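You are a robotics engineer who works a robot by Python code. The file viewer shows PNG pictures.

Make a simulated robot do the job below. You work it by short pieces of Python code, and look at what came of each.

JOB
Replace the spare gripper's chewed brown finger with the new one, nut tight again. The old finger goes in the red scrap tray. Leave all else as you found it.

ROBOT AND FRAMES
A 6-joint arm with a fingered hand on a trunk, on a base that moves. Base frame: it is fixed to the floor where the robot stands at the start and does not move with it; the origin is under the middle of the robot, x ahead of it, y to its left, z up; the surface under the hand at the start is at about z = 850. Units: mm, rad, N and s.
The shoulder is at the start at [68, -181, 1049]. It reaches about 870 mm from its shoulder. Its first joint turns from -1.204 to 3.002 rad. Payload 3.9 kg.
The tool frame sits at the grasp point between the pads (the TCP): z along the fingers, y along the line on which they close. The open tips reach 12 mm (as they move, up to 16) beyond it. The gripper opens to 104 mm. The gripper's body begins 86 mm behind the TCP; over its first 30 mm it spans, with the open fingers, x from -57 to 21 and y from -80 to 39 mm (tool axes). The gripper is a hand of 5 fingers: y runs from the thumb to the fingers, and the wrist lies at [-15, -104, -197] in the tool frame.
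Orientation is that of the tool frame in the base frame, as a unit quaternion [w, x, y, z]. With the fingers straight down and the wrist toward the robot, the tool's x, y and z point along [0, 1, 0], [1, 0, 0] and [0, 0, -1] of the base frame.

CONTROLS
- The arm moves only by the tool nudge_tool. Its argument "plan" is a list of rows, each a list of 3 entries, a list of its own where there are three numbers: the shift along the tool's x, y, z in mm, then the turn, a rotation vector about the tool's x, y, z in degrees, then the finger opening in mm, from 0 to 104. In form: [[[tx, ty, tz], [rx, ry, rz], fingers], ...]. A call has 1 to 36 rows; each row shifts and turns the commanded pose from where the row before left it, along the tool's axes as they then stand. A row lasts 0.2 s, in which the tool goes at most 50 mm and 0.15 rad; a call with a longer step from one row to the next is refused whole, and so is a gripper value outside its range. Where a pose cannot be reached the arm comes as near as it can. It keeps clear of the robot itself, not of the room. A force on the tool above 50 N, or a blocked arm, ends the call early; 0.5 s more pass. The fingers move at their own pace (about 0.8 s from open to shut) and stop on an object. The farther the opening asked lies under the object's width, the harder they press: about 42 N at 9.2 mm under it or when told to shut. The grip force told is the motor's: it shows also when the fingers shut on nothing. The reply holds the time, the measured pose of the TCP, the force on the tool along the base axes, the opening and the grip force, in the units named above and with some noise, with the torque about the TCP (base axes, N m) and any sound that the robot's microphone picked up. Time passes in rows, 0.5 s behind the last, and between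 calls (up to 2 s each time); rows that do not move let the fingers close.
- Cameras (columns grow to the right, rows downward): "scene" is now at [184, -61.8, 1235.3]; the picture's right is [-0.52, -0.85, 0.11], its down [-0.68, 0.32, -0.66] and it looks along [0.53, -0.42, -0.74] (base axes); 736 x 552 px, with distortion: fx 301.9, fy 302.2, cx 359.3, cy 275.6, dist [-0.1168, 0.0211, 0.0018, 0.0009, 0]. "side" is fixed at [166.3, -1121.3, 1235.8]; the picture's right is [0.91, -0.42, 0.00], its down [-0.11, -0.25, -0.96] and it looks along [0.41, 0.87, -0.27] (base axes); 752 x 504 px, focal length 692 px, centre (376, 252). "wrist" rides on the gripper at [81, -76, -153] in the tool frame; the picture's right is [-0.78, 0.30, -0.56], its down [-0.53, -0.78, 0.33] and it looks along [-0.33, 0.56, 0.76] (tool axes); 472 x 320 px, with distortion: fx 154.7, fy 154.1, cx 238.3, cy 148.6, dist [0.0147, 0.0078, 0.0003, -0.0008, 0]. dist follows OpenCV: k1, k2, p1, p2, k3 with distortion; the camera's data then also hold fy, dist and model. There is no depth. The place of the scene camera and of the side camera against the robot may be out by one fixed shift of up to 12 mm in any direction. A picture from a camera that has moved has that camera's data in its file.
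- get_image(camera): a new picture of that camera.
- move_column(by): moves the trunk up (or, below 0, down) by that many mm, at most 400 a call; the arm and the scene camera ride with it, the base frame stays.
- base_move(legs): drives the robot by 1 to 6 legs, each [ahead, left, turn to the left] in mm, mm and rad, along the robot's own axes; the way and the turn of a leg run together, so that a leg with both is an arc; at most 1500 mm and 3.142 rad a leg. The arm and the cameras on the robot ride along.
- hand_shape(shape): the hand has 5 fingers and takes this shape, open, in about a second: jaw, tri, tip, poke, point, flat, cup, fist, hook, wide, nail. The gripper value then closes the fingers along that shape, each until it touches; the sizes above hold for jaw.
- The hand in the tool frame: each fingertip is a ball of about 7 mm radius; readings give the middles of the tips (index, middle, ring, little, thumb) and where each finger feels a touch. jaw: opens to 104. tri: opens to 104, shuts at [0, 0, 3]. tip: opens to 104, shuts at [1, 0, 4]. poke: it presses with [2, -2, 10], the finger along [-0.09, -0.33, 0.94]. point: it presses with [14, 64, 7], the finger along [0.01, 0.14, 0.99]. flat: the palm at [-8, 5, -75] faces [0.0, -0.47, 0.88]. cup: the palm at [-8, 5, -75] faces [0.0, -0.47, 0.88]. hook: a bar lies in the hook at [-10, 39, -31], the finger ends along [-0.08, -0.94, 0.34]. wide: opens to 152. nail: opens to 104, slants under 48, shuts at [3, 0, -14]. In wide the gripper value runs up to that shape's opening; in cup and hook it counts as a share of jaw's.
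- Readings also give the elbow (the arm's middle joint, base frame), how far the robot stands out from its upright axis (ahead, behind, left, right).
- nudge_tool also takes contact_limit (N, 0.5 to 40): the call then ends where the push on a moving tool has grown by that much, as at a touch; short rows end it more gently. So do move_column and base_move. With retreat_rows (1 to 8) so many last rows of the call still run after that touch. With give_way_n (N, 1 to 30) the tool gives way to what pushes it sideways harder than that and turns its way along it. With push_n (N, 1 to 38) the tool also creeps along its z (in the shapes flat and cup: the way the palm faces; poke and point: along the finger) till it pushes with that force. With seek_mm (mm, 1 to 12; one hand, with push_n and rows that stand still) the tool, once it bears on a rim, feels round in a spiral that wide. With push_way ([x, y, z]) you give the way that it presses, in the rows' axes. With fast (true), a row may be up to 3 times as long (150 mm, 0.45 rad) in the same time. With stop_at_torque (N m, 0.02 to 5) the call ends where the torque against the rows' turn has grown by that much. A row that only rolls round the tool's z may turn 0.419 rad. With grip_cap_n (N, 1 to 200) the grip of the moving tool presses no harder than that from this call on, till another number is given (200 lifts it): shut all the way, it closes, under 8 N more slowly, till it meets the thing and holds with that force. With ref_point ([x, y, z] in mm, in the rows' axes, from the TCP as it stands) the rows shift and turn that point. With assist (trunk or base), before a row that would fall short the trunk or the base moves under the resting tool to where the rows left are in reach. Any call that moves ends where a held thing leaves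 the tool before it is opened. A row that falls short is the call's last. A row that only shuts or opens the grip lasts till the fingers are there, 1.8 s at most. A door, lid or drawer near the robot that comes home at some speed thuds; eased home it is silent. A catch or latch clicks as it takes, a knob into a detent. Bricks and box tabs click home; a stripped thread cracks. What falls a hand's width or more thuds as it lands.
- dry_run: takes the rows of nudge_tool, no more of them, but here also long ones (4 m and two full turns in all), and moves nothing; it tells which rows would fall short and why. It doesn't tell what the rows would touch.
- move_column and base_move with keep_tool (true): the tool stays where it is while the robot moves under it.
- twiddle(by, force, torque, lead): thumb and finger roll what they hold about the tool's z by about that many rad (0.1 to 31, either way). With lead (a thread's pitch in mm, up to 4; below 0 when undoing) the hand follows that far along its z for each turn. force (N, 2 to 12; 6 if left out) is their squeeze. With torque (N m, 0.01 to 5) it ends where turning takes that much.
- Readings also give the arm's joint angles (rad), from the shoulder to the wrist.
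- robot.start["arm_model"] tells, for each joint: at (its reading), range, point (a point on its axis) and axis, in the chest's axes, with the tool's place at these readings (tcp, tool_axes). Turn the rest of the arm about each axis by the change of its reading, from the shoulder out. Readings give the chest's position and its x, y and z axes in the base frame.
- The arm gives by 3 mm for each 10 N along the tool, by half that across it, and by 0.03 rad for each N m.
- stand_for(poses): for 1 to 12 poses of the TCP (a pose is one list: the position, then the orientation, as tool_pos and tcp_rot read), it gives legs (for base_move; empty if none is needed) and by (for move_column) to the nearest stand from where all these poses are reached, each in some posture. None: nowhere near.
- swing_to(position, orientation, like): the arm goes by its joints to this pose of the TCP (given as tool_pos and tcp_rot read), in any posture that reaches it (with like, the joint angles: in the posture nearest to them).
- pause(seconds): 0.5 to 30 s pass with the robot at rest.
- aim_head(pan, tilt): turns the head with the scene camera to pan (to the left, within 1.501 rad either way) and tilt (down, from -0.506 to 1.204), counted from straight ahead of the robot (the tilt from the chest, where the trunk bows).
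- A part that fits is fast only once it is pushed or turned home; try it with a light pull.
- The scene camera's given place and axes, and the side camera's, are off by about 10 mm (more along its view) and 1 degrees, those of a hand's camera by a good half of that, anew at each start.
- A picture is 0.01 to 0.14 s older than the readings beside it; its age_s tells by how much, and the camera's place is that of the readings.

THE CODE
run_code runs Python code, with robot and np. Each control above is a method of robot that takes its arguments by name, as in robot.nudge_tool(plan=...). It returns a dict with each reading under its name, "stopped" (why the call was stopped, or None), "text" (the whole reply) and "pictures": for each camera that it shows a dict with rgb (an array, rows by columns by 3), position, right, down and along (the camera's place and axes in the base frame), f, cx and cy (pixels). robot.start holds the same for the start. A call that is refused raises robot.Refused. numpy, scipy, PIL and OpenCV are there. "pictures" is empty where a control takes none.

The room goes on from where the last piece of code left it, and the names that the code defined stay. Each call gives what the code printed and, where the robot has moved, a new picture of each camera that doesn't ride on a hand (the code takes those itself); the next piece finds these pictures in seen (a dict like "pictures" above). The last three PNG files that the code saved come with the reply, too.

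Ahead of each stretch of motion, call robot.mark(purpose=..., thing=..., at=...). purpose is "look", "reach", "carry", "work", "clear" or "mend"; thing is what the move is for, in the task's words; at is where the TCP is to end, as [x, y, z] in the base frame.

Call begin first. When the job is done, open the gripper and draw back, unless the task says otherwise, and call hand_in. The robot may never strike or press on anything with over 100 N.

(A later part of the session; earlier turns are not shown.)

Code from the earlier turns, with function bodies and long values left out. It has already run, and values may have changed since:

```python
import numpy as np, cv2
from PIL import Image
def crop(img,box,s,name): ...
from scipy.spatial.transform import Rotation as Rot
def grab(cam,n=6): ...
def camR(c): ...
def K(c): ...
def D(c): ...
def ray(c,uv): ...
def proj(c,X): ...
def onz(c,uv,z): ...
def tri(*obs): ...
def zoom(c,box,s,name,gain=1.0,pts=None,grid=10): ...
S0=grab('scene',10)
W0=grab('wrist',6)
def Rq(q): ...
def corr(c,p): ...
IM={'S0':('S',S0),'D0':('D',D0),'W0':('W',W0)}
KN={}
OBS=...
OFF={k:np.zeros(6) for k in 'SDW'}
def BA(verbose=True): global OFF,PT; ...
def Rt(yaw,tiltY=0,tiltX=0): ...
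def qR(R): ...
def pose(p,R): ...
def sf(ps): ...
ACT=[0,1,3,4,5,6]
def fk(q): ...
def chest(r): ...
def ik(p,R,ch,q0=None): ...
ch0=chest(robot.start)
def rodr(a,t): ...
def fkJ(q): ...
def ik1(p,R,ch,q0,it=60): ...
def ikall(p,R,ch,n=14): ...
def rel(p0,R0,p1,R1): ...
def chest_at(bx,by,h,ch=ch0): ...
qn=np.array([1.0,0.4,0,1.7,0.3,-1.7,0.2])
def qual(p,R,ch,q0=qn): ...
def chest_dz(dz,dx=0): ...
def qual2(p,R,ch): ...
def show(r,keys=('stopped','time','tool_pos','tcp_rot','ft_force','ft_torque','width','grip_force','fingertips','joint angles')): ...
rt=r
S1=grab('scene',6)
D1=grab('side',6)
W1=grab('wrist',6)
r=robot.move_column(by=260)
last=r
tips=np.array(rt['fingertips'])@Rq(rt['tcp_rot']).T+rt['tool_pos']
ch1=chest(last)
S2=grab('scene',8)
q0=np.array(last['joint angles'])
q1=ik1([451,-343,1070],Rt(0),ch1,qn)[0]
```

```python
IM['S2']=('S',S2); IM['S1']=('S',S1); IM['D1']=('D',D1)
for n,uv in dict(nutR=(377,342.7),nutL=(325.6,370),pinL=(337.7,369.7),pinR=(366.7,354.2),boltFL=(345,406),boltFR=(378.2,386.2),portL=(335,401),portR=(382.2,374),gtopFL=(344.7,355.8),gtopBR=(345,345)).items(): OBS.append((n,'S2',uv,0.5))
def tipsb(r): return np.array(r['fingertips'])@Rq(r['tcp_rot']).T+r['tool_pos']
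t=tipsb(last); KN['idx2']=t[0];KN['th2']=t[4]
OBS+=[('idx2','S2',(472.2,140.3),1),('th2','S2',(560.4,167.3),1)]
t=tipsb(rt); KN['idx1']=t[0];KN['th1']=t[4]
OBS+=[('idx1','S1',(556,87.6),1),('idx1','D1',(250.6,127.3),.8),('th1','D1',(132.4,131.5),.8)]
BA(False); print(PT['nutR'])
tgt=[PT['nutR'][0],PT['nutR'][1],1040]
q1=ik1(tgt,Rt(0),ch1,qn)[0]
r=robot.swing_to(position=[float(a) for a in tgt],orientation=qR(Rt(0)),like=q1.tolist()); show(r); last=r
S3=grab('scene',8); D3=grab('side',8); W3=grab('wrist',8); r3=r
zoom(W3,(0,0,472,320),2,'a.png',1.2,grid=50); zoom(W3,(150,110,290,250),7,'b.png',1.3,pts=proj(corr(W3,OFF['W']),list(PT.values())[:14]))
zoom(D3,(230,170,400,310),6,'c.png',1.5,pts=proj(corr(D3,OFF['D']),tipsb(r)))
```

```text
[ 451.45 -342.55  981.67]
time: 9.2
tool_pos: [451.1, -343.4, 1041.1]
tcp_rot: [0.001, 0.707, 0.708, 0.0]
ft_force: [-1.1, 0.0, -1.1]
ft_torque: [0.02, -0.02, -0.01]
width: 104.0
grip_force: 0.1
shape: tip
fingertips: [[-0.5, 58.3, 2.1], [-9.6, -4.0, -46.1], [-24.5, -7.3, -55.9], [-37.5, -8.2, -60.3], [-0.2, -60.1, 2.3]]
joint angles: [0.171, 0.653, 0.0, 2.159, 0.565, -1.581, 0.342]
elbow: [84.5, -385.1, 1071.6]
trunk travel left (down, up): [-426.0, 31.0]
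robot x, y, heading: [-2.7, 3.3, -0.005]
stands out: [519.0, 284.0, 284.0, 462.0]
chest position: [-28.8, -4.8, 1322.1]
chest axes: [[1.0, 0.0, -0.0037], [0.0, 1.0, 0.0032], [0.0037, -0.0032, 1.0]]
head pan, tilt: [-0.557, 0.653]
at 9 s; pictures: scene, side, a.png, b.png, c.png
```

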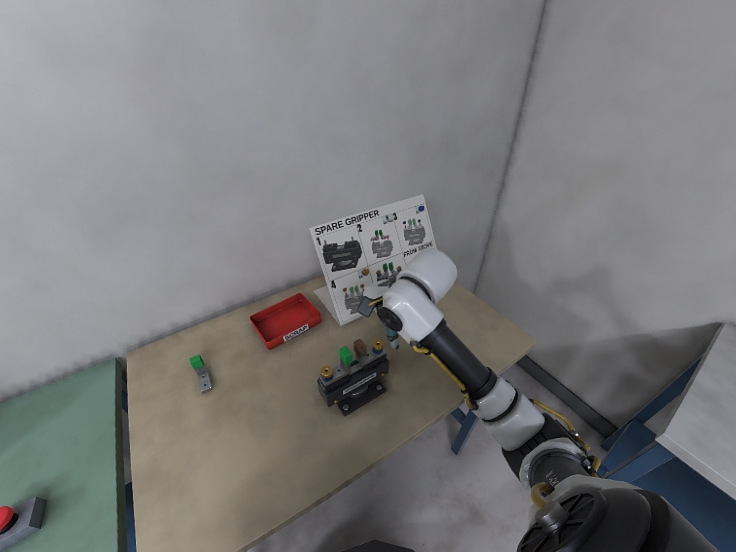

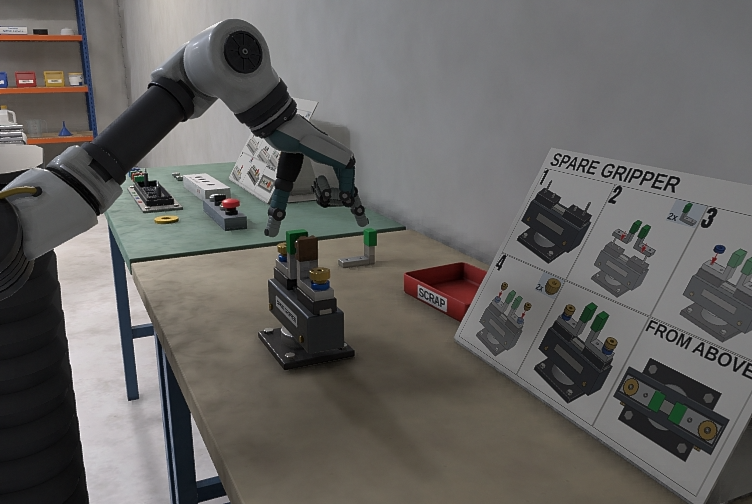

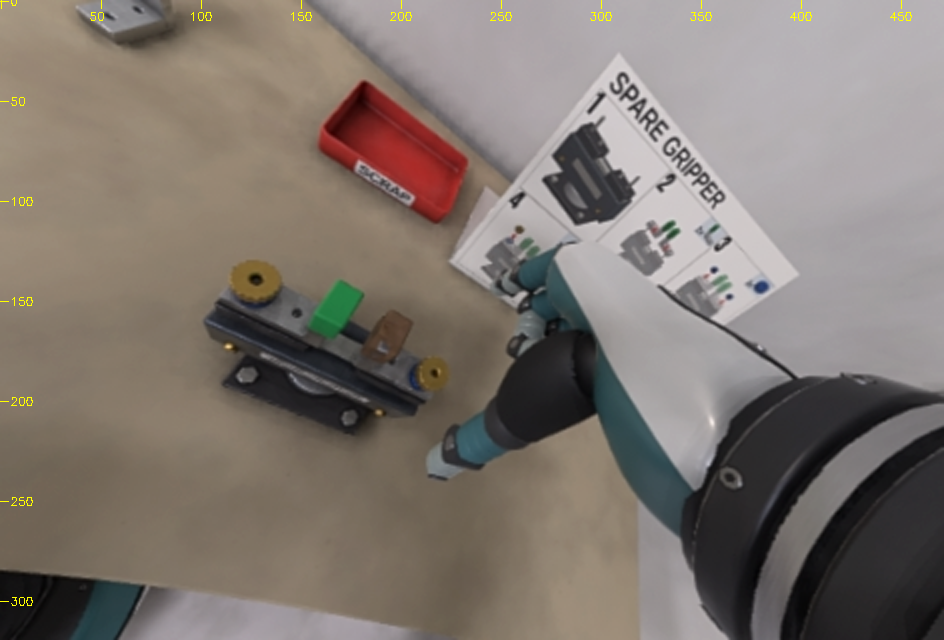

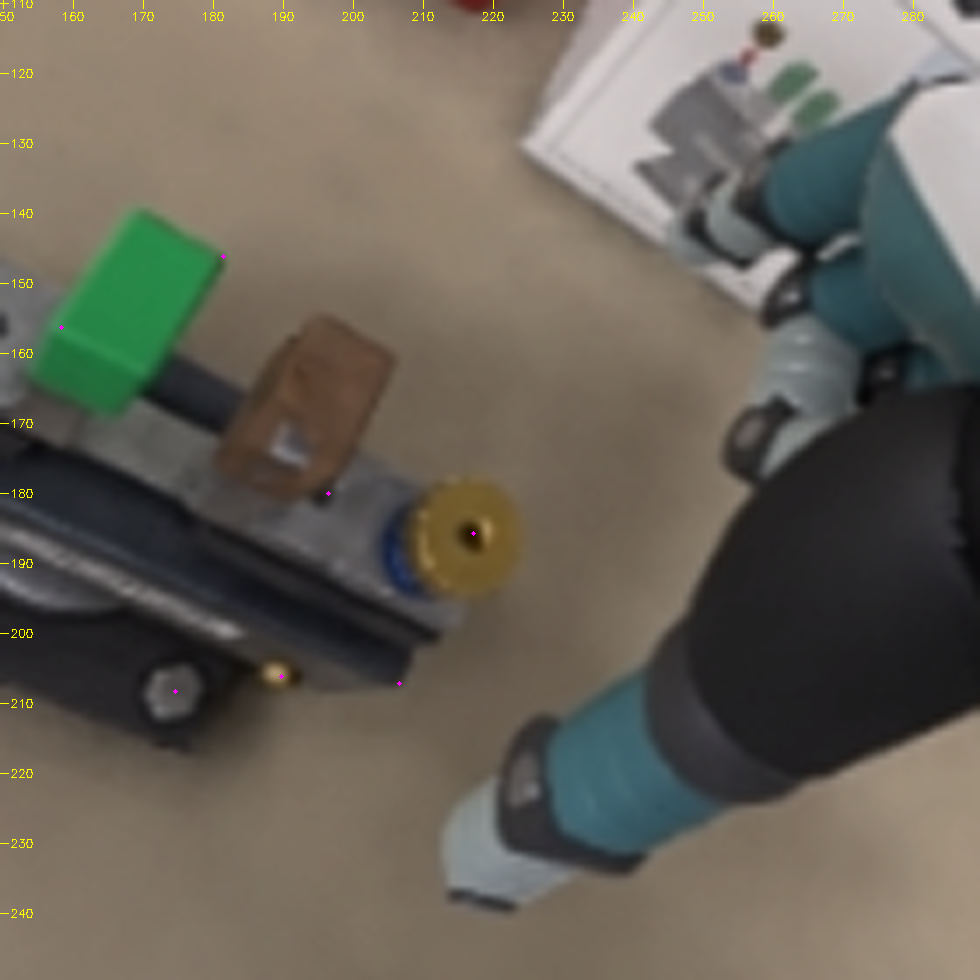

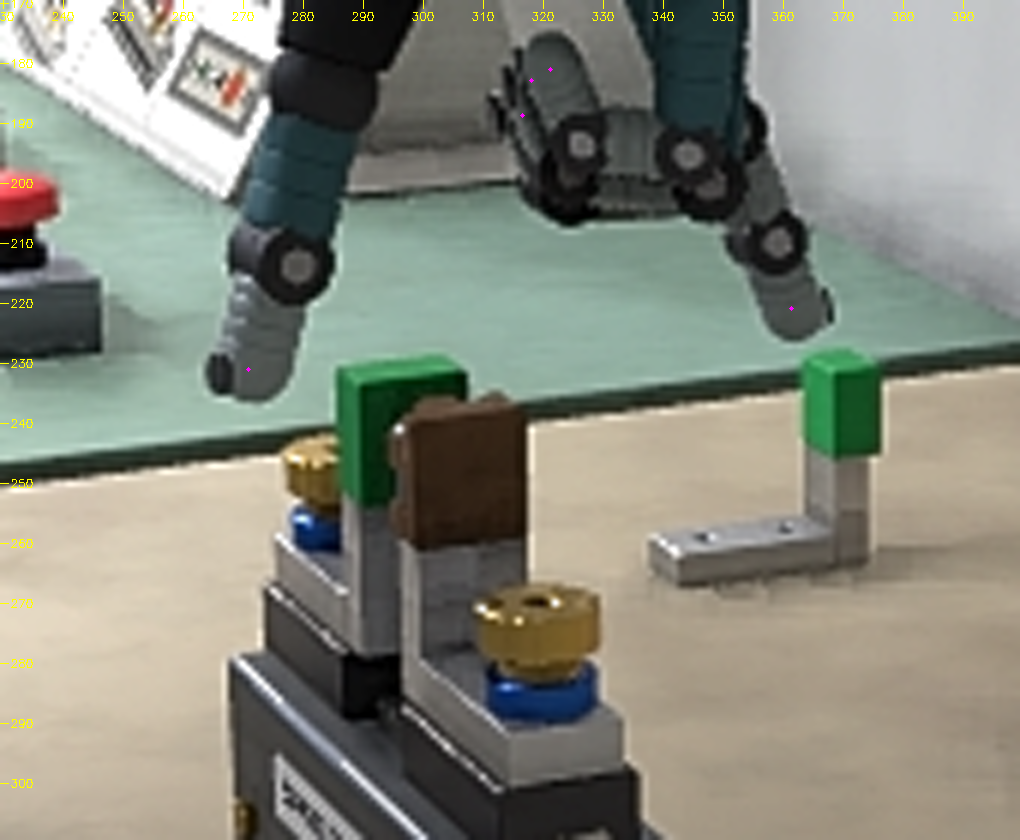

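```python
IM['W3']=('W',W3);IM['D3']=('D',D3);IM['S3']=('S',S3)
t=tipsb(r3); KN['idx3']=t[0];KN['th3']=t[4]
OBS+=[('idx3','D3',(362,220.8),.6),('th3','D3',(272,230.6),.6),('nutR','W3',(217.1,186),.4),('boltFR','W3',(174.3,208.3),.5),('portR','W3',(189.2,205.7),.5),('gtopFL','W3',(158,156.2),.6),('gtopBR','W3',(181.3,146.5),.6),('bodyFRtop','W3',(207,207),.7)]
zoom(W3,(95,120,175,200),11,'a.png',1.3,pts=proj(corr(W3,OFF['W']),list(PT.values())))
zoom(W3,(30,0,100,30),12,'b.png',1.3,pts=proj(corr(W3,OFF['W']),list(PT.values())))
zoom(S2,(180,345,230,400),16,'c.png',1.3,pts=proj(corr(S2,OFF['S']),list(PT.values())))
```

```text
Traceback (most recent call last):
  File "code15", line 5, in <module>
    zoom(W3,(95,120,175,200),11,'a.png',1.3,pts=proj(corr(W3,OFF['W']),list(PT.values())))
    ~~~~^^^^^^^^^^^^^^^^^^^^^^^^^^^^^^^^^^^^^^^^^^^^^^^^^^^^^^^^^^^^^^^^^^^^^^^^^^^^^^^^^^
  File "code2", line 36, in zoom
    for u,v in pts: cv2.circle(im,(int((u-x0+.5)*s),int((v-y0+.5)*s)),2,(255,0,255),-1)
                    ~~~~~~~~~~^^^^^^^^^^^^^^^^^^^^^^^^^^^^^^^^^^^^^^^^^^^^^^^^^^^^^^^^^
cv2.error: OpenCV(4.12.0) :-1: error: (-5:Bad argument) in function 'circle'
> Overload resolution failed:
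>  - Can't parse 'center'. Sequence item with index 1 has a wrong type
>  - Can't parse 'center'. Sequence item with index 1 has a wrong type
at 9 s; pictures: none, as the robot has not moved
```

```python
_zoom=zoom
def zoom(c,box,s,name,gain=1.0,pts=None,grid=10):
    if pts is not None: pts=[p for p in np.array(pts) if np.all(np.abs(p)<2000)]
    _zoom(c,box,s,name,gain,pts,grid)
zoom(W3,(95,120,175,200),11,'a.png',1.3,pts=proj(corr(W3,OFF['W']),list(PT.values())))
zoom(W3,(30,0,100,30),12,'b.png',1.3,pts=proj(corr(W3,OFF['W']),list(PT.values())))
zoom(S2,(180,345,230,400),16,'c.png',1.3,pts=proj(corr(S2,OFF['S']),list(PT.values())))
```

```text
at 9 s; pictures: a.png, b.png, c.png
```

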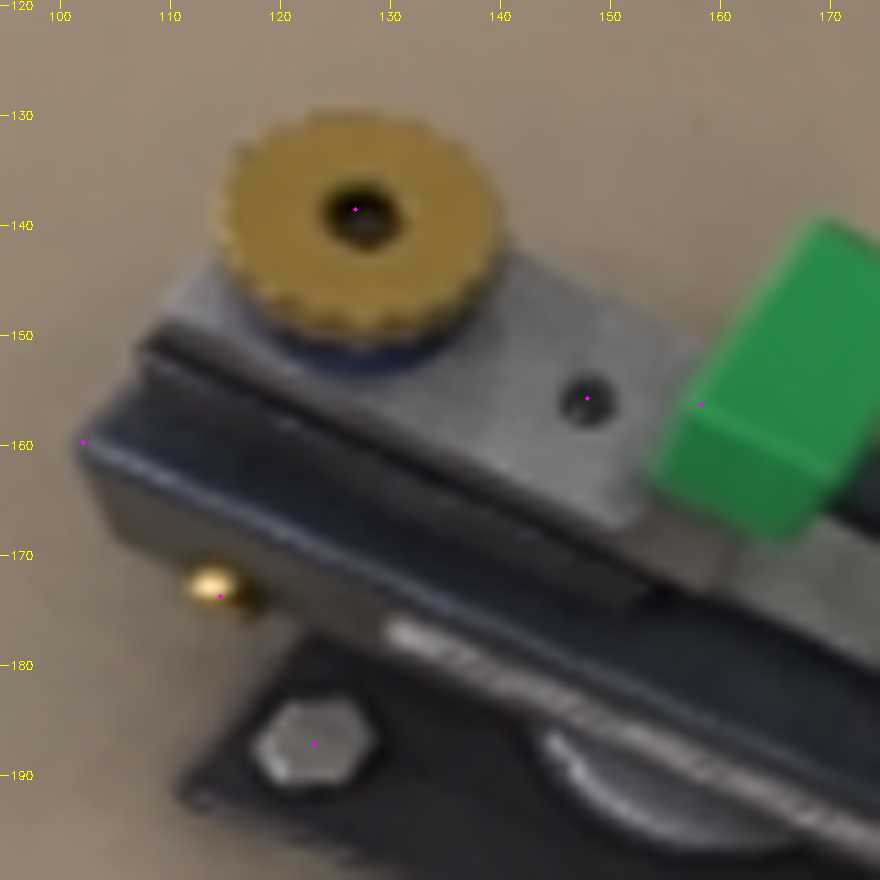

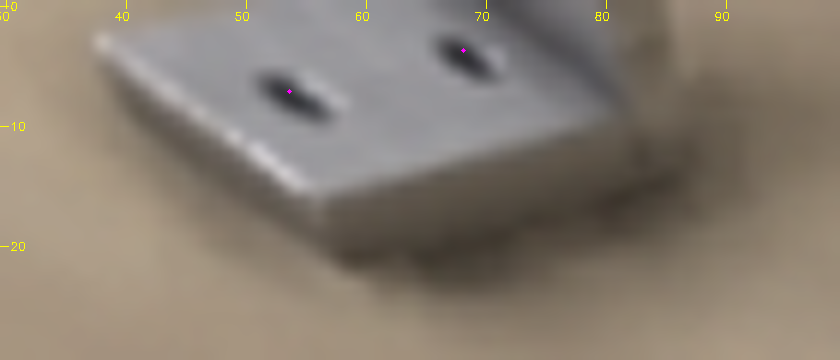

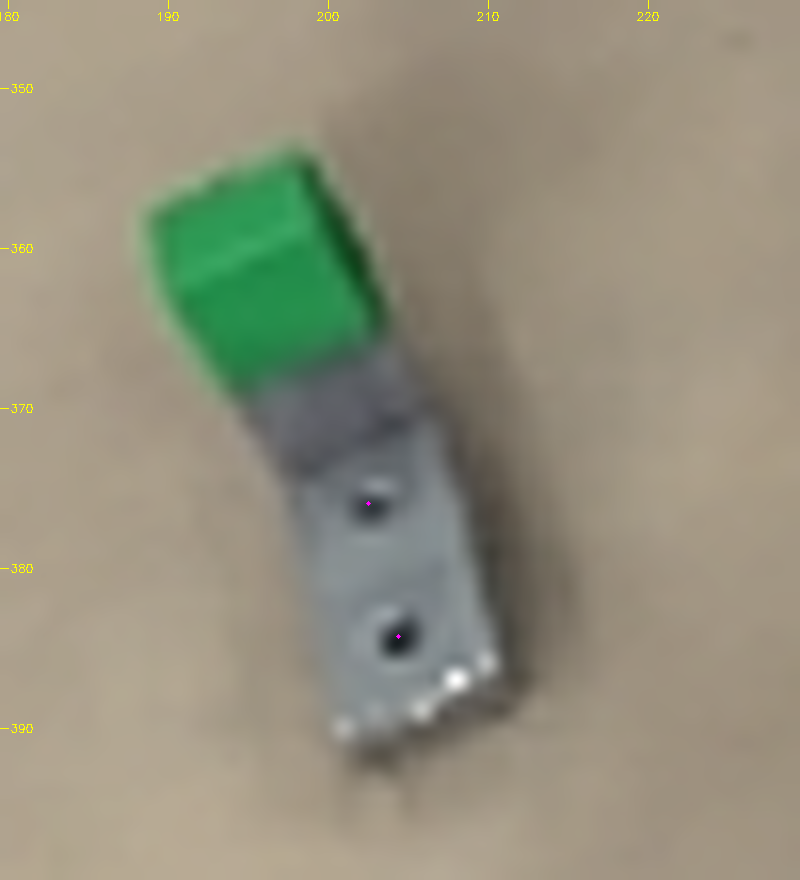

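```python
OBS+=[('nutL','W3',(127.4,139.1),.4),('pinL','W3',(148,156),.4),('boltFL','W3',(123,187),.5),('portL','W3',(114.2,173.2),.6),('bodyFLtop','W3',(102,159.5),.7),('nh1','W3',(54.6,7.3),.5),('nh2','W3',(68.7,4.2),.5),('nh1','S2',(204.2,384),.5),('nh2','S2',(202.7,375.6),.5)]
BA()
def circ(c,r,n=28): a=np.linspace(0,2*np.pi,n+1); return np.c_[c[0]+r*np.cos(a),c[1]+r*np.sin(a),np.full(n+1,c[2])]
def box(o,ax,u0,u1,w,z0,z1):
    ax=np.array(ax,float); s=np.cross([0,0,1],ax); L=[]
    cs=[o+ax*u+s*v for u,v in [(u0,-w/2),(u1,-w/2),(u1,w/2),(u0,w/2),(u0,-w/2)]]
    for z in (z0,z1): L.append(np.array(cs)+[0,0,z])
    for c in cs[:4]: L.append(np.array([c+[0,0,z0],c+[0,0,z1]]))
    return L
def over(c,k,bx,s,name,lines,gain=1.4,raw=False):
    zoom(c,bx,s,name,gain); im=np.array(Image.open(name)); cc=c if raw else corr(c,OFF[k])
    for L in lines:
        uv=proj(cc,L); P=((uv-bx[:2]+.5)*s*16).astype(np.int32); cv2.polylines(im,[P],False,(255,0,255),1,cv2.LINE_AA,4)
    Image.fromarray(im).save(name)
ax=PT['nutL']-PT['nutR'];ax[2]=0;print(np.linalg.norm(ax));ax/=np.linalg.norm(ax);print(ax,np.degrees(np.arctan2(-ax[0],ax[1])))
FM=dict(u0=-13,u1=51,ub=40,w=24,t=10,p0=37.5,p1=53.5,pw=26,pz0=34,pz1=63,pin=28)
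def finger(o,ax,m=None):
    m=m or FM; o=np.array(o,float)   # o: stud hole at the underside
    return box(o,ax,m['u0'],m['u1'],m['w'],0,m['t'])+box(o,ax,m['ub'],m['u1'],m['w'],m['t'],m['pz0'])[1:]+box(o,ax,m['p0'],m['p1'],m['pw'],m['pz0'],m['pz1'])+[circ(o+[0,0,m['t']],3.4,12),circ(o+np.array(ax)*m['pin']+[0,0,m['t']],3,12)]
def stack(n,zt): return [circ([n[0],n[1],zt],12.5),circ([n[0],n[1],zt-9],12.5),circ([n[0],n[1],zt-15],11.5),circ([n[0],n[1],zt-23],11.5)]
nR=PT['nutR'];nL=PT['nutL'];zt=nR[2]
L=stack(nR,zt)+stack(nL,zt)+finger(nR-[0,0,33],ax)+finger(nL-[0,0,33],-ax)
over(D3,'D',(265,220,345,310),12,'a.png',L);over(S0,'S',(295,180,425,270),9,'b.png',L);over(W3,'W',(100,125,235,215),9,'c.png',L)
```

```text
S [11.75 -5.29 14.79  0.46  0.51 -0.79] [1.8  1.04 0.94 0.09 0.17 0.15]
D [ 0.8  -8.32 -5.12  0.48  0.09 -0.2 ] [2.81 2.25 2.28 0.15 0.18 0.19]
W [ 2.15 -2.04 -7.23  0.03  0.32 -0.27] [0.84 0.92 1.21 0.15 0.15 0.18]
bodyFLtop [ 426.48 -193.06  927.42] [0.9  1.11 0.8 ]
bodyFRtop [ 427.78 -359.73  927.44] [0.77 1.03 0.8 ]
boltFL [ 412.55 -229.19  865.77] [0.83 1.09 0.94]
boltFR [ 413.62 -323.05  865.78] [0.78 1.04 0.93]
gtopBR [ 463.02 -266.27 1011.91] [0.79 0.92 0.7 ]
gtopFL [ 437.98 -251.23 1011.89] [0.78 0.94 0.7 ]
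nh1 [650.44  49.09 862.91] [1.85 1.64 1.63]
nh2 [678.54  48.5  862.91] [1.92 1.67 1.64]
nutL [ 449.46 -209.9   981.56] [0.9  0.99 0.75]
nutR [ 450.81 -342.38  981.56] [0.68 0.85 0.74]
pinL [ 449.79 -237.91  958.62] [0.96 0.95 1.26]
pinR [ 451.26 -314.87  958.63] [1.28 1.21 1.26]
portL [ 422.17 -210.03  892.63] [0.87 1.1  0.88]
portR [ 423.61 -340.5   892.64] [0.76 1.   0.87]
big [('th0', 'S0', [0.4, -3.1]), ('bodyFRtop', 'W0', [-0.3, 1.0]), ('gtopFL', 'W0', [0.3, -1.1]), ('th0', 'W0', [1.4, -2.9]), ('ring0', 'W0', [0.0, 1.3]), ('th2', 'S2', [-0.8, 1.2])]
132.4855763154376
[-0.01  1.    0.  ] 0.5873422693506436
at 9 s; pictures: a.png, b.png, c.png
```

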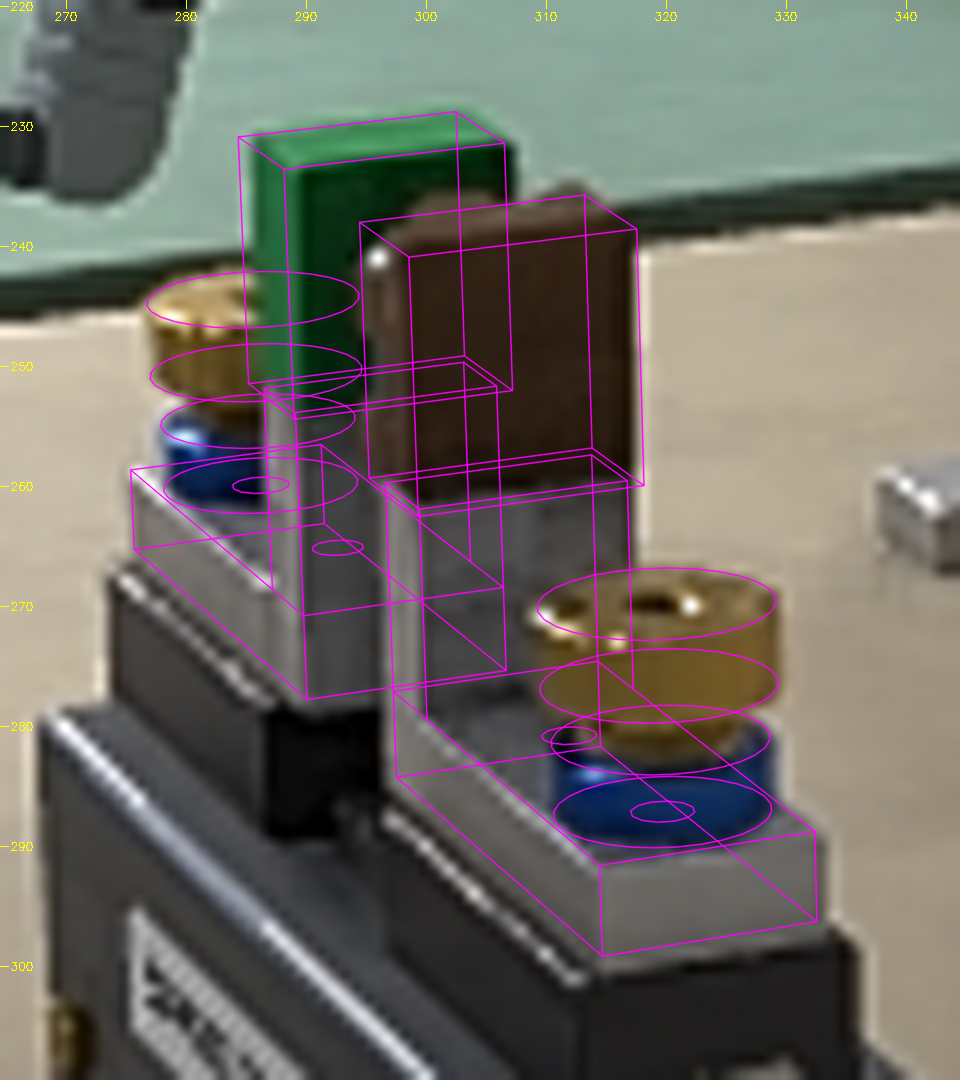

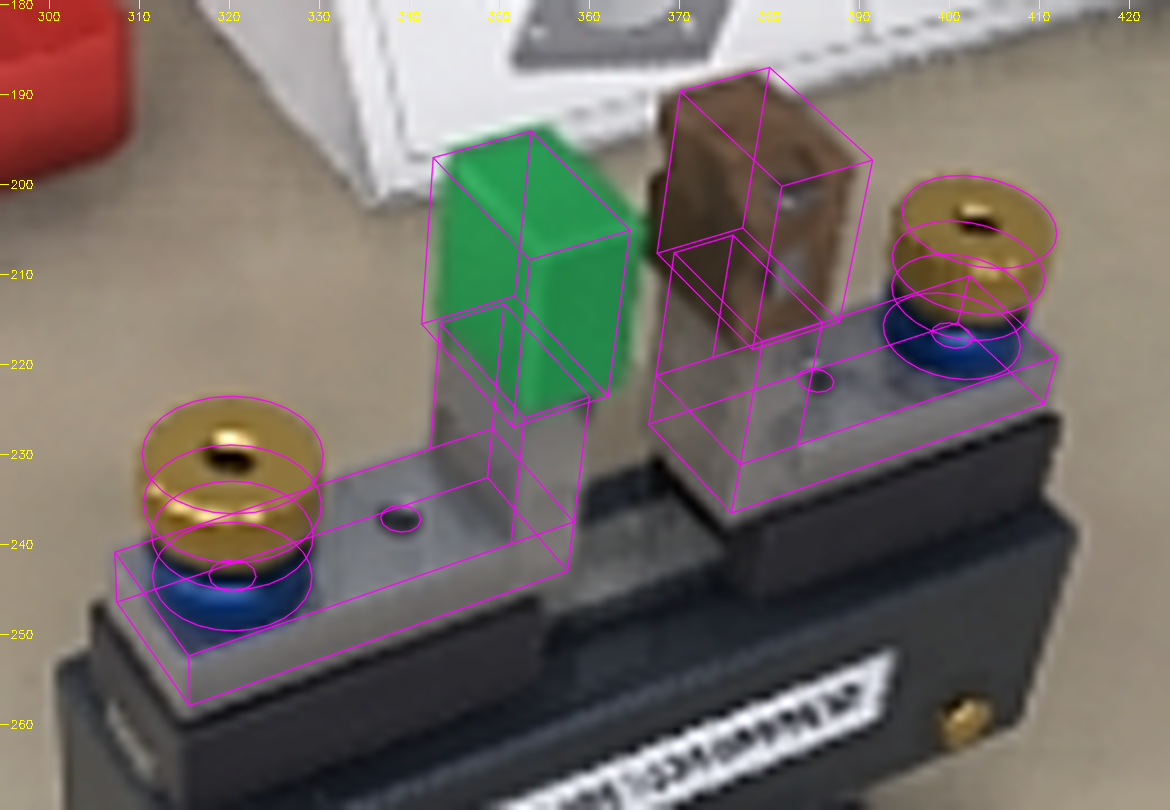

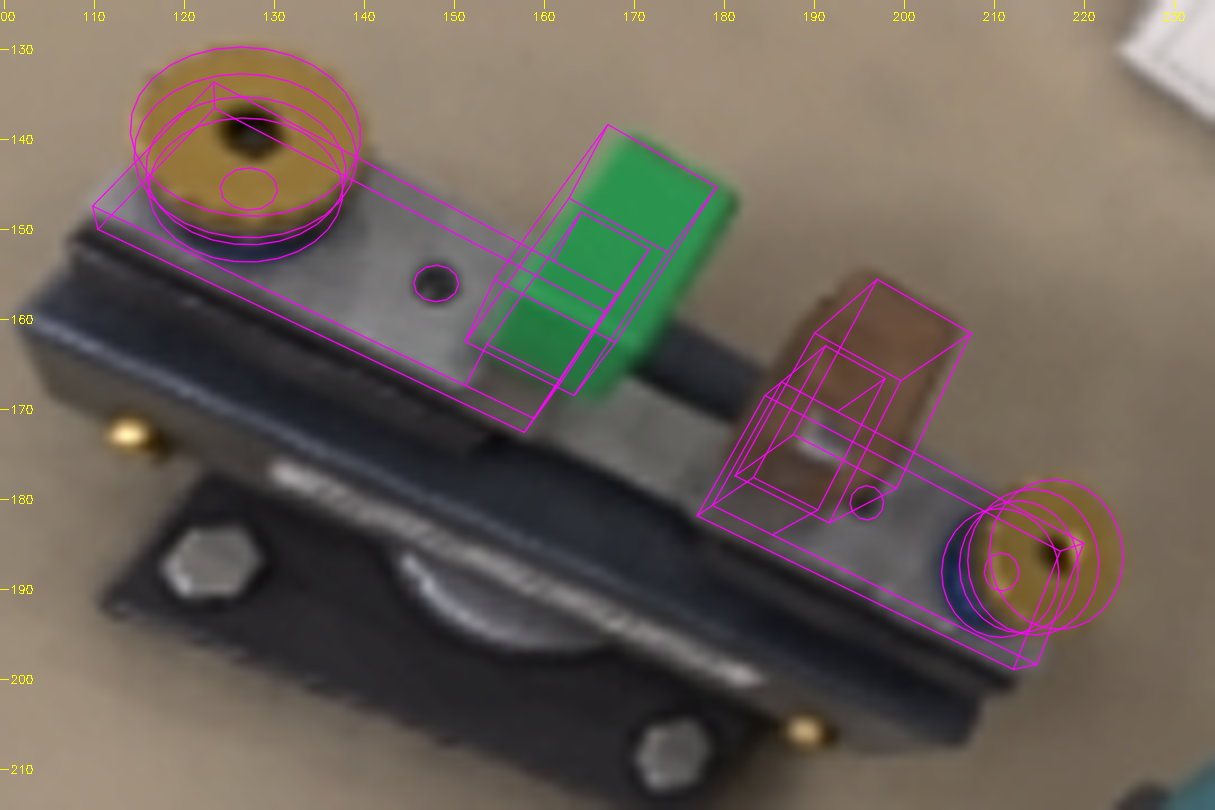

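```python
FM.update(u0=-13,u1=52,ub=40,p0=40,p1=56,t=10.5,pz0=34,pz1=64)
def cur(r=None):
    r=r or last; return np.array(r['tool_pos'],float),Rq(r['tcp_rot'])
def rows_for(path,p,R):
    rows=[]
    for p1,R1,g in path:
        rows.append(rel(p,R,p1,R1)+[float(g)]); p,R=np.array(p1,float),R1
    return rows
def interp(p0,R0,g0,p1,R1,g1,step=30,rstep=7,ease=True,n=None):
    p0=np.array(p0,float);p1=np.array(p1,float); rv=Rot.from_matrix(R0.T@R1).as_rotvec()
    k=1.5 if ease else 1
    n=n or max(1,int(np.ceil(max(k*np.linalg.norm(p1-p0)/step,k*np.degrees(np.linalg.norm(rv))/rstep)-1e-6)))
    out=[]
    for i in range(1,n+1):
        s=i/n; s=s*s*(3-2*s) if ease else s
        out.append((p0+(p1-p0)*s,R0@Rot.from_rotvec(rv*s).as_matrix(),g0+(g1-g0)*s))
    return out
def run(path,**kw):
    global last
    p,R=cur(); r=robot.nudge_tool(plan=rows_for(path,p,R),**kw); last=r; brief(r); return r
def brief(r):
    print('\n'.join(l for l in r['text'].split('\n') if not l.startswith(('elbow','trunk','robot x','stands','chest','head','shape'))))
def goto(p1,R1,g,g0=None,step=30,n=None,ease=True,**kw):
    p,R=cur(); return run(interp(p,R,g if g0 is None else g0,p1,R1,g,step=step,n=n,ease=ease),**kw)
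RG=Rt(0.6)
r=goto([nR[0],nR[1],981],RG,42,g0=60,n=6)
D4=grab('side',8);W4=grab('wrist',8);r4=r
L=stack(nR,zt)
over(D4,'D',(280,240,360,310),12,'a.png',L+[circ(t,1,6) for t in tipsb(r)]);over(W4,'W',(195,145,275,225),12,'b.png',L+[circ(t,1,6) for t in tipsb(r)])
print(tipsb(r))
```

```text
time: 10.8
tool_pos: [450.7, -342.3, 980.5]
tcp_rot: [-0.001, 0.705, 0.71, -0.001]
ft_force: [0.0, -0.4, 0.7]
ft_torque: [0.01, 0.0, 0.0]
width: 42.8
grip_force: 0.0
fingertips: [[-0.8, 28.0, 3.6], [-9.6, -4.0, -46.1], [-24.5, -7.3, -55.9], [-35.8, -8.1, -61.5], [0.0, -28.3, 3.3]]
joint angles: [0.082, 0.564, 0.0, 2.073, 0.473, -1.443, 0.253]
joints allow a turn about the tool's z of: [1.745, -1.571]
[[ 478.69 -342.9   976.82]
 [ 446.9  -351.93 1026.61]
 [ 443.73 -366.85 1036.42]
 [ 443.03 -378.16 1042.02]
 [ 422.39 -342.5   977.28]]
at 11 s; pictures: scene, side, a.png, b.png
```

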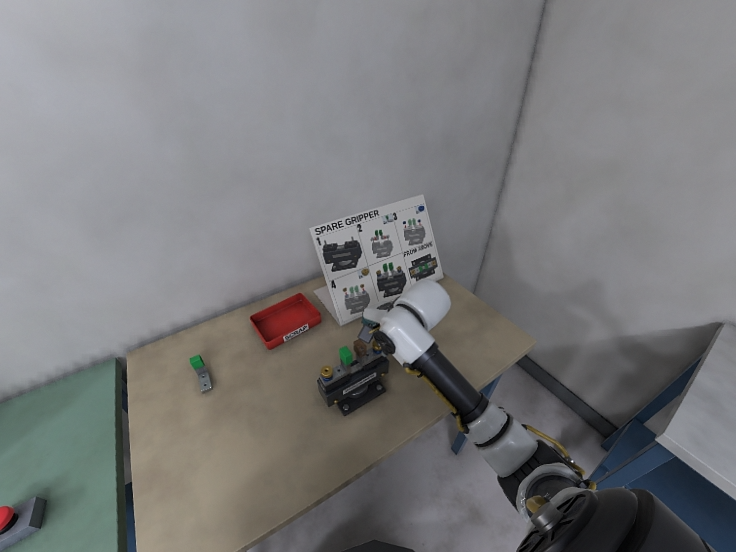

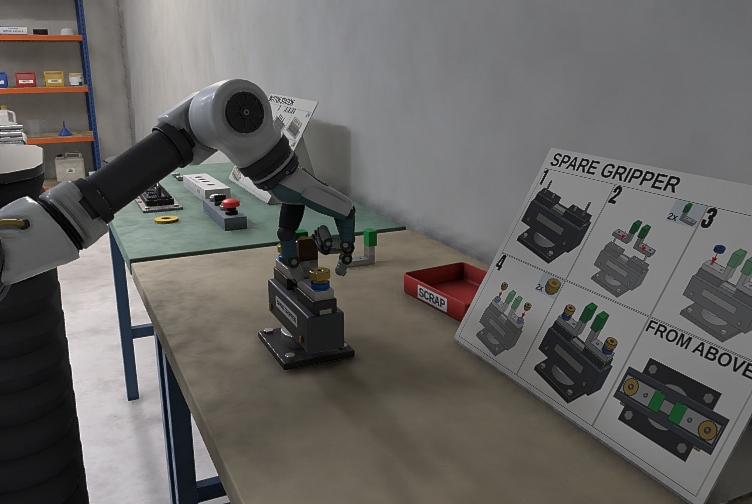

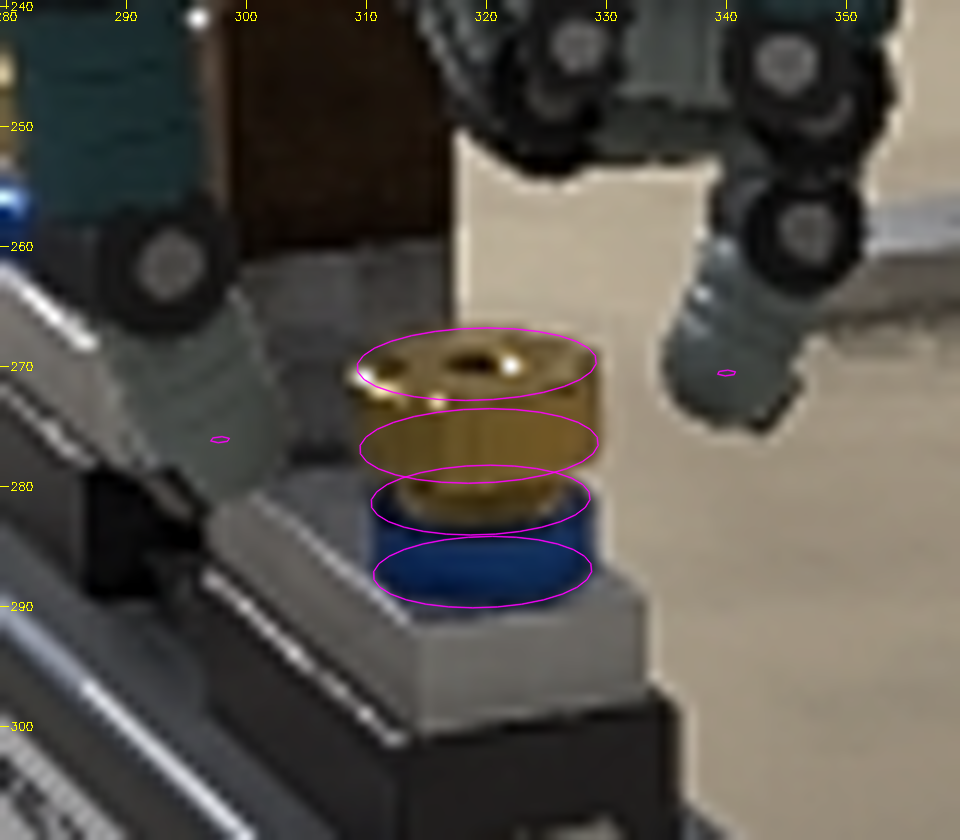

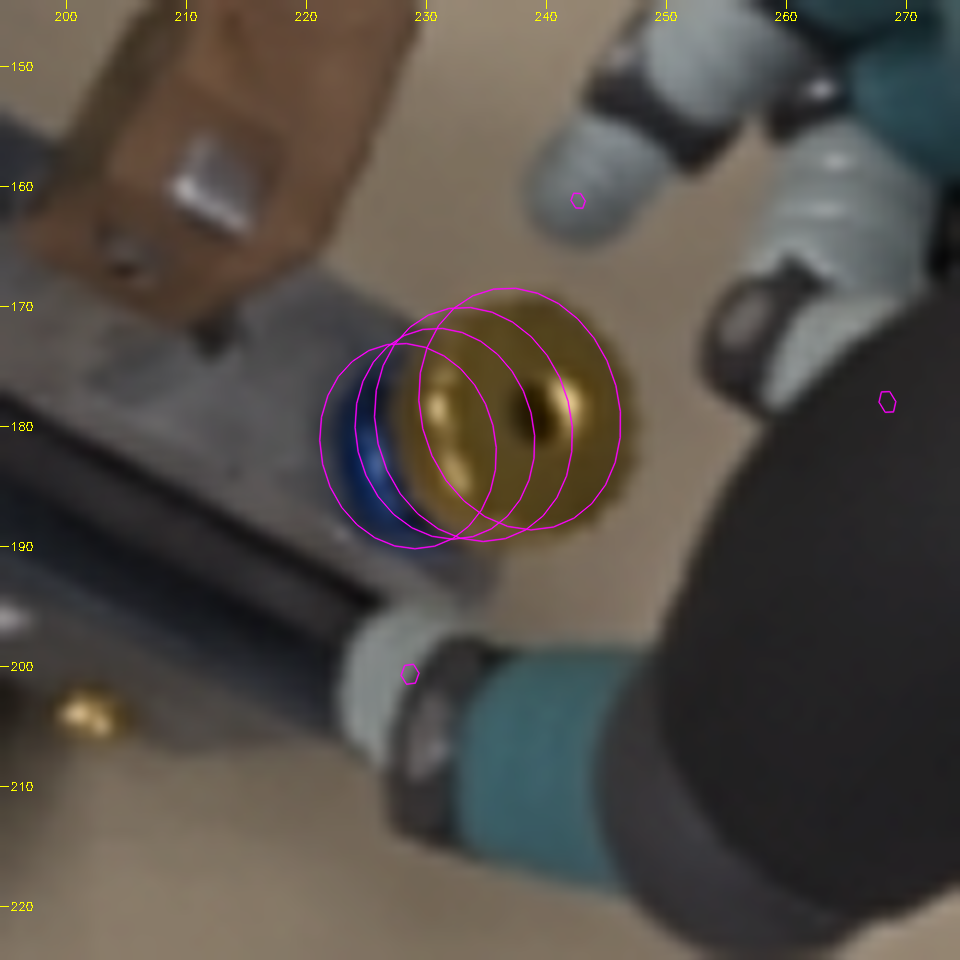

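```python
zoom(W4,(100,100,260,230),6,'a.png',1.4,pts=proj(corr(W4,OFF['W']),list(PT.values())))
zoom(W4,(105,90,185,170),11,'c.png',1.4,pts=proj(corr(W4,OFF['W']),list(PT.values())))
zoom(W4,(215,145,265,215),14,'b.png',1.9)
for r_,W_ in [(r3,W3),(r4,W4),(rt,W1),(robot.start,W0)]:
    p,R=cur(r_); print(R.T@(W_['position']-p), (camR(W_)@R).ravel()*100)
```

```text
[  82.39  -74.87 -151.32] [-77.76  29.48 -55.53 -53.21 -77.91  33.15 -33.49  55.33  76.27]
[  81.04  -75.96 -152.59] [-77.44  29.61 -55.91 -53.68 -77.52  33.3  -33.48  55.8   75.93]
[  80.4  -76.6 -151.4] [-77.78  29.64 -55.43 -53.42 -77.64  33.44 -33.12  55.62  76.22]
[  80.29  -76.81 -151.31] [-77.79  29.56 -55.45 -53.42 -77.58  33.58 -33.09  55.74  76.14]
at 11 s; pictures: a.png, c.png, b.png
```

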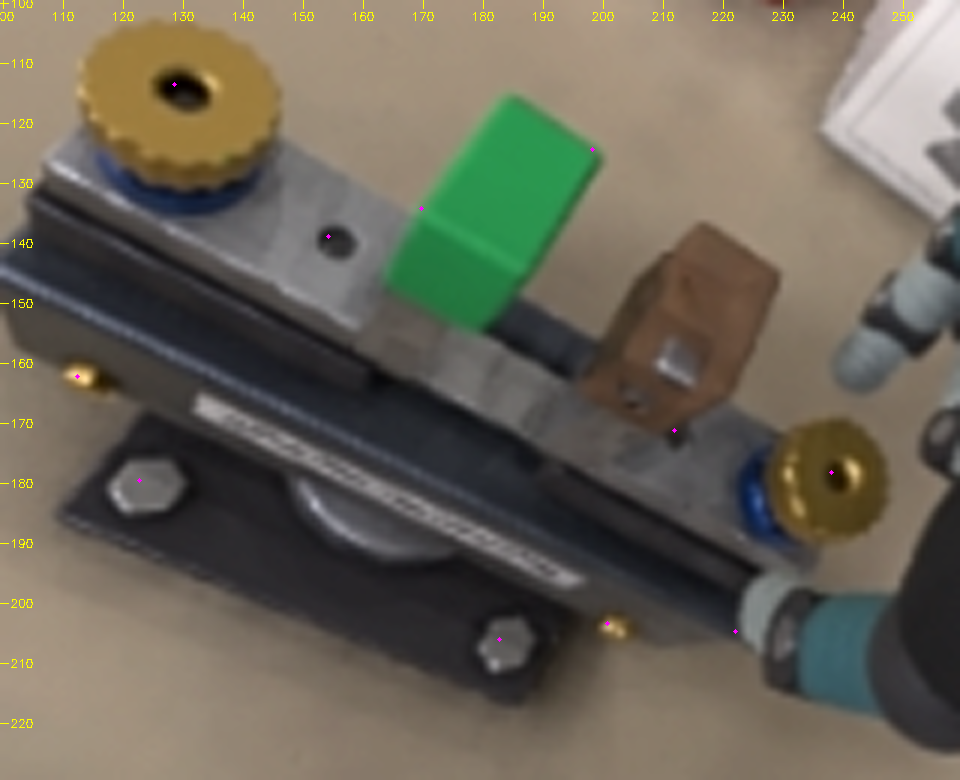

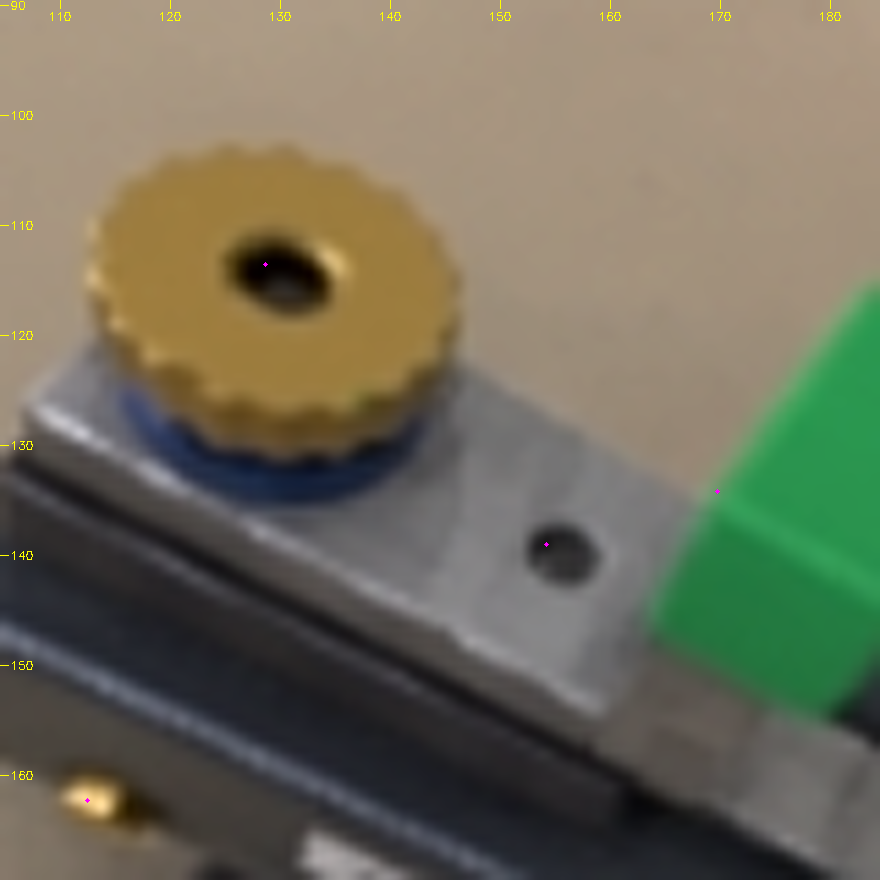

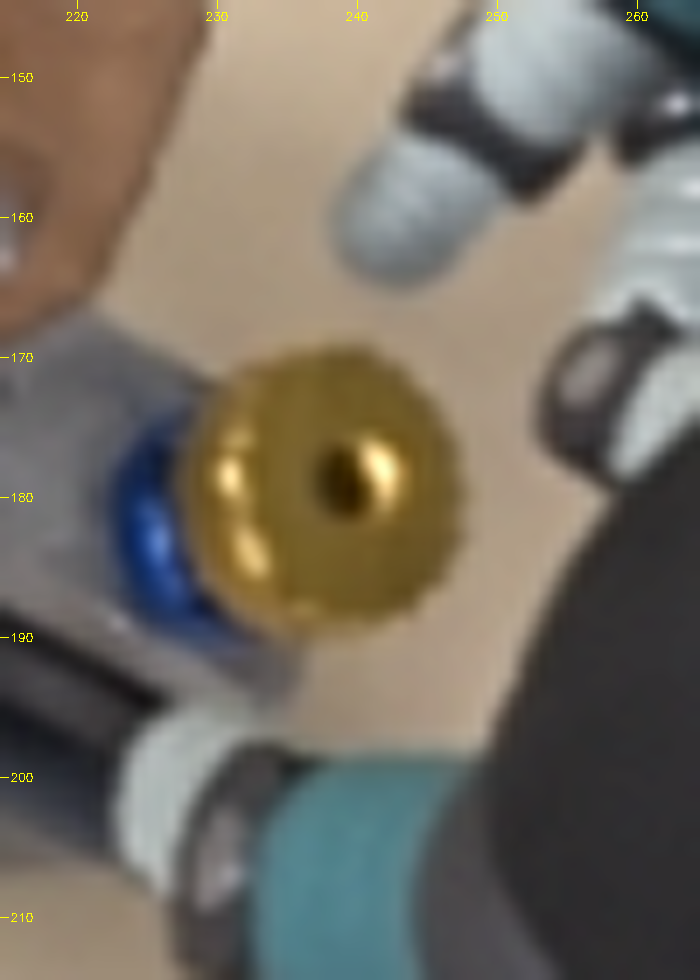

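```python
for i in range(4):
    c=robot.get_image(camera='wrist')['pictures']['wrist']; print(c['position'],c['right']*100,c['along']*100,c['age_s'])
print(W4['position'],W4['right']*100)
for r_,W_ in [(r3,W3),(r4,W4),(rt,W1),(robot.start,W0)]:
    p,R=cur(r_); ch=chest(r_); pf,Rf=fk(np.array(r_['joint angles'])); pf=ch[1]@pf+ch[0];Rf=ch[1]@Rf
    print(pf-p,np.degrees(Rot.from_matrix(Rf@R.T).as_rotvec()),Rf.T@(W_['position']-pf), (camR(W_)@Rf).ravel()*100)
print(r4['tool_pos'],r4['tcp_rot'],r4['fingertips'])
```

```text
[ 374.6 -261.8 1133.3] [ 30.32 -77.23  55.83] [ 55.82 -33.09 -76.08] 0.04
[ 374.6 -261.8 1133.3] [ 30.32 -77.23  55.83] [ 55.82 -33.09 -76.08] 0.04
[ 374.6 -261.8 1133.3] [ 30.32 -77.23  55.83] [ 55.82 -33.09 -76.08] 0.04
[ 374.6 -261.8 1133.3] [ 30.32 -77.23  55.83] [ 55.82 -33.09 -76.08] 0.04
[ 374.6 -261.8 1133.3] [ 30.32 -77.23  55.83]
[-0.87  2.46  0.42] [-0.25  0.07 -0.22] [  78.98  -74.5  -151.15] [-77.89  29.71 -55.23 -53.37 -77.66  33.48 -32.94  55.55  76.35]
[-0.61  1.93  1.37] [-0.32 -0.15  0.01] [  78.27  -74.98 -151.85] [-77.75  29.75 -55.41 -53.49 -77.61  33.4  -33.06  55.61  76.25]
[-2.34  5.86  1.21] [-0.08  0.03  0.01] [  74.36  -74.31 -150.26] [-77.86  29.6  -55.34 -53.36 -77.64  33.55 -33.04  55.64  76.24]
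[-2.44  5.54  1.52] [-0.15 -0.12 -0.04] [  74.32  -74.12 -150.12] [-77.91  29.72 -55.19 -53.38 -77.61  33.56 -32.86  55.61  76.34]
[450.7, -342.3, 980.5] [-0.001, 0.705, 0.71, -0.001] [[-0.8, 28.0, 3.6], [-9.6, -4.0, -46.1], [-24.5, -7.3, -55.9], [-35.8, -8.1, -61.5], [0.0, -28.3, 3.3]]
at 11 s; pictures: none, as the robot has not moved
```

```python
PAIRS=[(r3,W3),(r4,W4),(rt,W1),(robot.start,W0)]
def extr():
    Rs=Rot.from_matrix([camR(W_)@cur(r_)[1] for r_,W_ in PAIRS]).mean().as_matrix()  # cam<-tool
    ts=[(camR(W_).T@Rs).T@(W_['position']-cur(r_)[0]) for r_,W_ in PAIRS]
    return Rs,np.mean(ts,0),np.std(ts,0)
EX=extr(); print(EX)
def toolW(W_):
    R=camR(W_).T@EX[0]; return W_['position']-R@EX[1],R
def tipsW(r_,W_): p,R=toolW(W_); return np.array(r_['fingertips'])@R.T+p
for r_,W_ in PAIRS: print(toolW(W_)[0]-cur(r_)[0])
IM['W4']=('W',W4);IM['D4']=('D',D4)
t=tipsW(r4,W4); KN['idx4']=t[0];KN['th4']=t[4]
t=tipsW(r3,W3); KN['idx3']=t[0];KN['th3']=t[4]
OBS=[o for o in OBS if not (o[0]=='th0' and o[1] in('W0','S0'))]
OBS+=[('nutR','W4',(239.5,179),.3),('nutL','W4',(130.2,114.4),.3),('pinL','W4',(155.7,139.9),.3),('boltFL','W4',(123.6,180.3),.4),('boltFR','W4',(183.8,206.7),.4),('portR','W4',(201.8,204),.5),('portL','W4',(113.3,162.3),.6),('gtopFL','W4',(169.8,134.4),.7),('gtopBR','W4',(199.6,125.3),.7),
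('idx4','W4',(243.2,160),.7),('idx4','D4',(340,270.3),.6),('th4','D4',(297.7,275.6),.7)]
BA(); print(toolW(W4)[0],tipsW(r4,W4)[[0,4]])
```

```text
(array([[-0.78,  0.3 , -0.56],
       [-0.53, -0.78,  0.33],
       [-0.33,  0.56,  0.76]]), array([  81.03,  -76.06, -151.65]), array([0.63, 0.52, 0.78]))
[ 0.56  1.09 -0.5 ]
[ 0.49 -0.42  1.35]
[-0.54 -0.3  -0.43]
[-0.5  -0.36 -0.43]
S [13.49 -5.97 16.44  0.5   0.55 -0.69] [1.75 1.03 0.99 0.09 0.17 0.15]
D [ 2.81 -9.83 -5.5   0.56  0.21 -0.04] [2.73 2.24 2.02 0.14 0.18 0.18]
W [ 0.98 -1.5  -7.74 -0.04 -0.02 -0.04] [0.67 0.73 1.01 0.13 0.11 0.16]
bodyFLtop [ 425.84 -194.51  927.62] [0.83 1.03 0.73]
bodyFRtop [ 427.69 -360.85  927.64] [0.7  0.95 0.72]
boltFL [ 412.01 -231.16  866.08] [0.69 0.92 0.83]
boltFR [ 413.36 -325.13  866.1 ] [0.64 0.88 0.83]
gtopBR [ 462.31 -267.3  1012.11] [0.72 0.8  0.66]
gtopFL [ 437.16 -251.83 1012.1 ] [0.7  0.82 0.66]
nh1 [648.73  46.85 862.85] [1.74 1.55 1.56]
nh2 [676.76  46.36 862.85] [1.82 1.58 1.57]
nutL [ 448.46 -211.41  981.91] [0.78 0.88 0.68]
nutR [ 450.45 -343.98  981.93] [0.57 0.72 0.67]
pinL [ 449.19 -239.6   958.48] [0.86 0.81 1.21]
pinR [ 451.08 -316.34  958.5 ] [1.24 1.13 1.21]
portL [ 421.72 -211.67  892.92] [0.75 0.95 0.78]
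portR [ 423.42 -342.27  892.94] [0.64 0.85 0.78]
big [('idx0', 'S0', [0.2, -1.2]), ('bodyFRtop', 'W0', [-0.5, 1.0]), ('gtopFL', 'W0', [0.1, -1.2]), ('ring0', 'W0', [-0.2, 1.2]), ('th2', 'S2', [-0.8, 1.3]), ('idx1', 'S1', [0.0, -1.2])]
[ 451.19 -342.72  981.85] [[ 479.19 -343.29  978.22]
 [ 422.89 -342.98  978.59]]
at 11 s; pictures: none, as the robot has not moved
```

```python
def wpose(n=1):
    W_=grab('wrist',n); return toolW(W_)+(W_,)
def sync():
    global TP,TR
    TP,TR,_=wpose(); return TP,TR
def cur(r=None):
    if r is not None: return np.array(r['tool_pos'],float),Rq(r['tcp_rot'])
    return sync()
nR=PT['nutR'].copy(); nL=PT['nutL'].copy(); RG=Rt(0.8)
r=goto([nR[0],nR[1]+.2,980.8],RG,32,n=2)
print(cur())
robot.mark(purpose='work',thing='nut',at=[float(nR[0]),float(nR[1]),983])
r=robot.twiddle(by=-6.3,force=9,lead=-1.0); last=r; brief(r)
D5=grab('side',8);W5=grab('wrist',8);r5=r; print(toolW(W5)[0])
L=stack(nR,nR[2])
over(D5,'D',(280,240,360,310),12,'a.png',L);over(W5,'W',(195,145,275,225),12,'b.png',L)
```

```text
time: 12.3
tool_pos: [450.0, -342.2, 978.8]
tcp_rot: [-0.002, 0.702, 0.713, 0.004]
ft_force: [0.7, -0.3, 0.1]
ft_torque: [0.01, 0.01, -0.04]
width: 31.2
grip_force: 0.1
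fingertips: [[0.3, 24.2, 4.2], [-9.6, -4.0, -46.1], [-24.5, -7.3, -55.9], [-35.8, -8.1, -61.5], [-0.8, -24.7, 2.9]]
joint angles: [0.068, 0.585, 0.0, 2.075, 0.497, -1.419, 0.26]
joints allow a turn about the tool's z of: [1.745, -1.571]
(array([ 449.83, -342.33,  979.28]), array([[-0.02,  1.  ,  0.  ],
       [ 1.  ,  0.02,  0.01],
       [ 0.01,  0.  , -1.  ]]))
time: 73.3
tool_pos: [451.6, -344.0, 994.2]
tcp_rot: [-0.01, 0.685, 0.728, 0.015]
ft_force: [0.5, 0.5, 1.6]
mean force: [-0.33, -0.08, 1.76]
ft_torque: [0.02, 0.01, 0.01]
width: 0.0
grip_force: 9.2
fingertips: [[1.6, 2.1, 2.9], [-8.4, -1.7, -58.0], [-24.8, -5.4, -65.4], [-36.3, -5.5, -70.7], [-0.6, -8.7, 1.6]]
joint angles: [0.075, 0.667, 0.0, 2.084, 0.609, -1.398, 0.274]
fingers rolled: -3.316
strokes: 2
stopped: the grip shut on nothing
[ 450.53 -345.14  994.04]
at 73 s; pictures: scene, side, a.png, b.png
```

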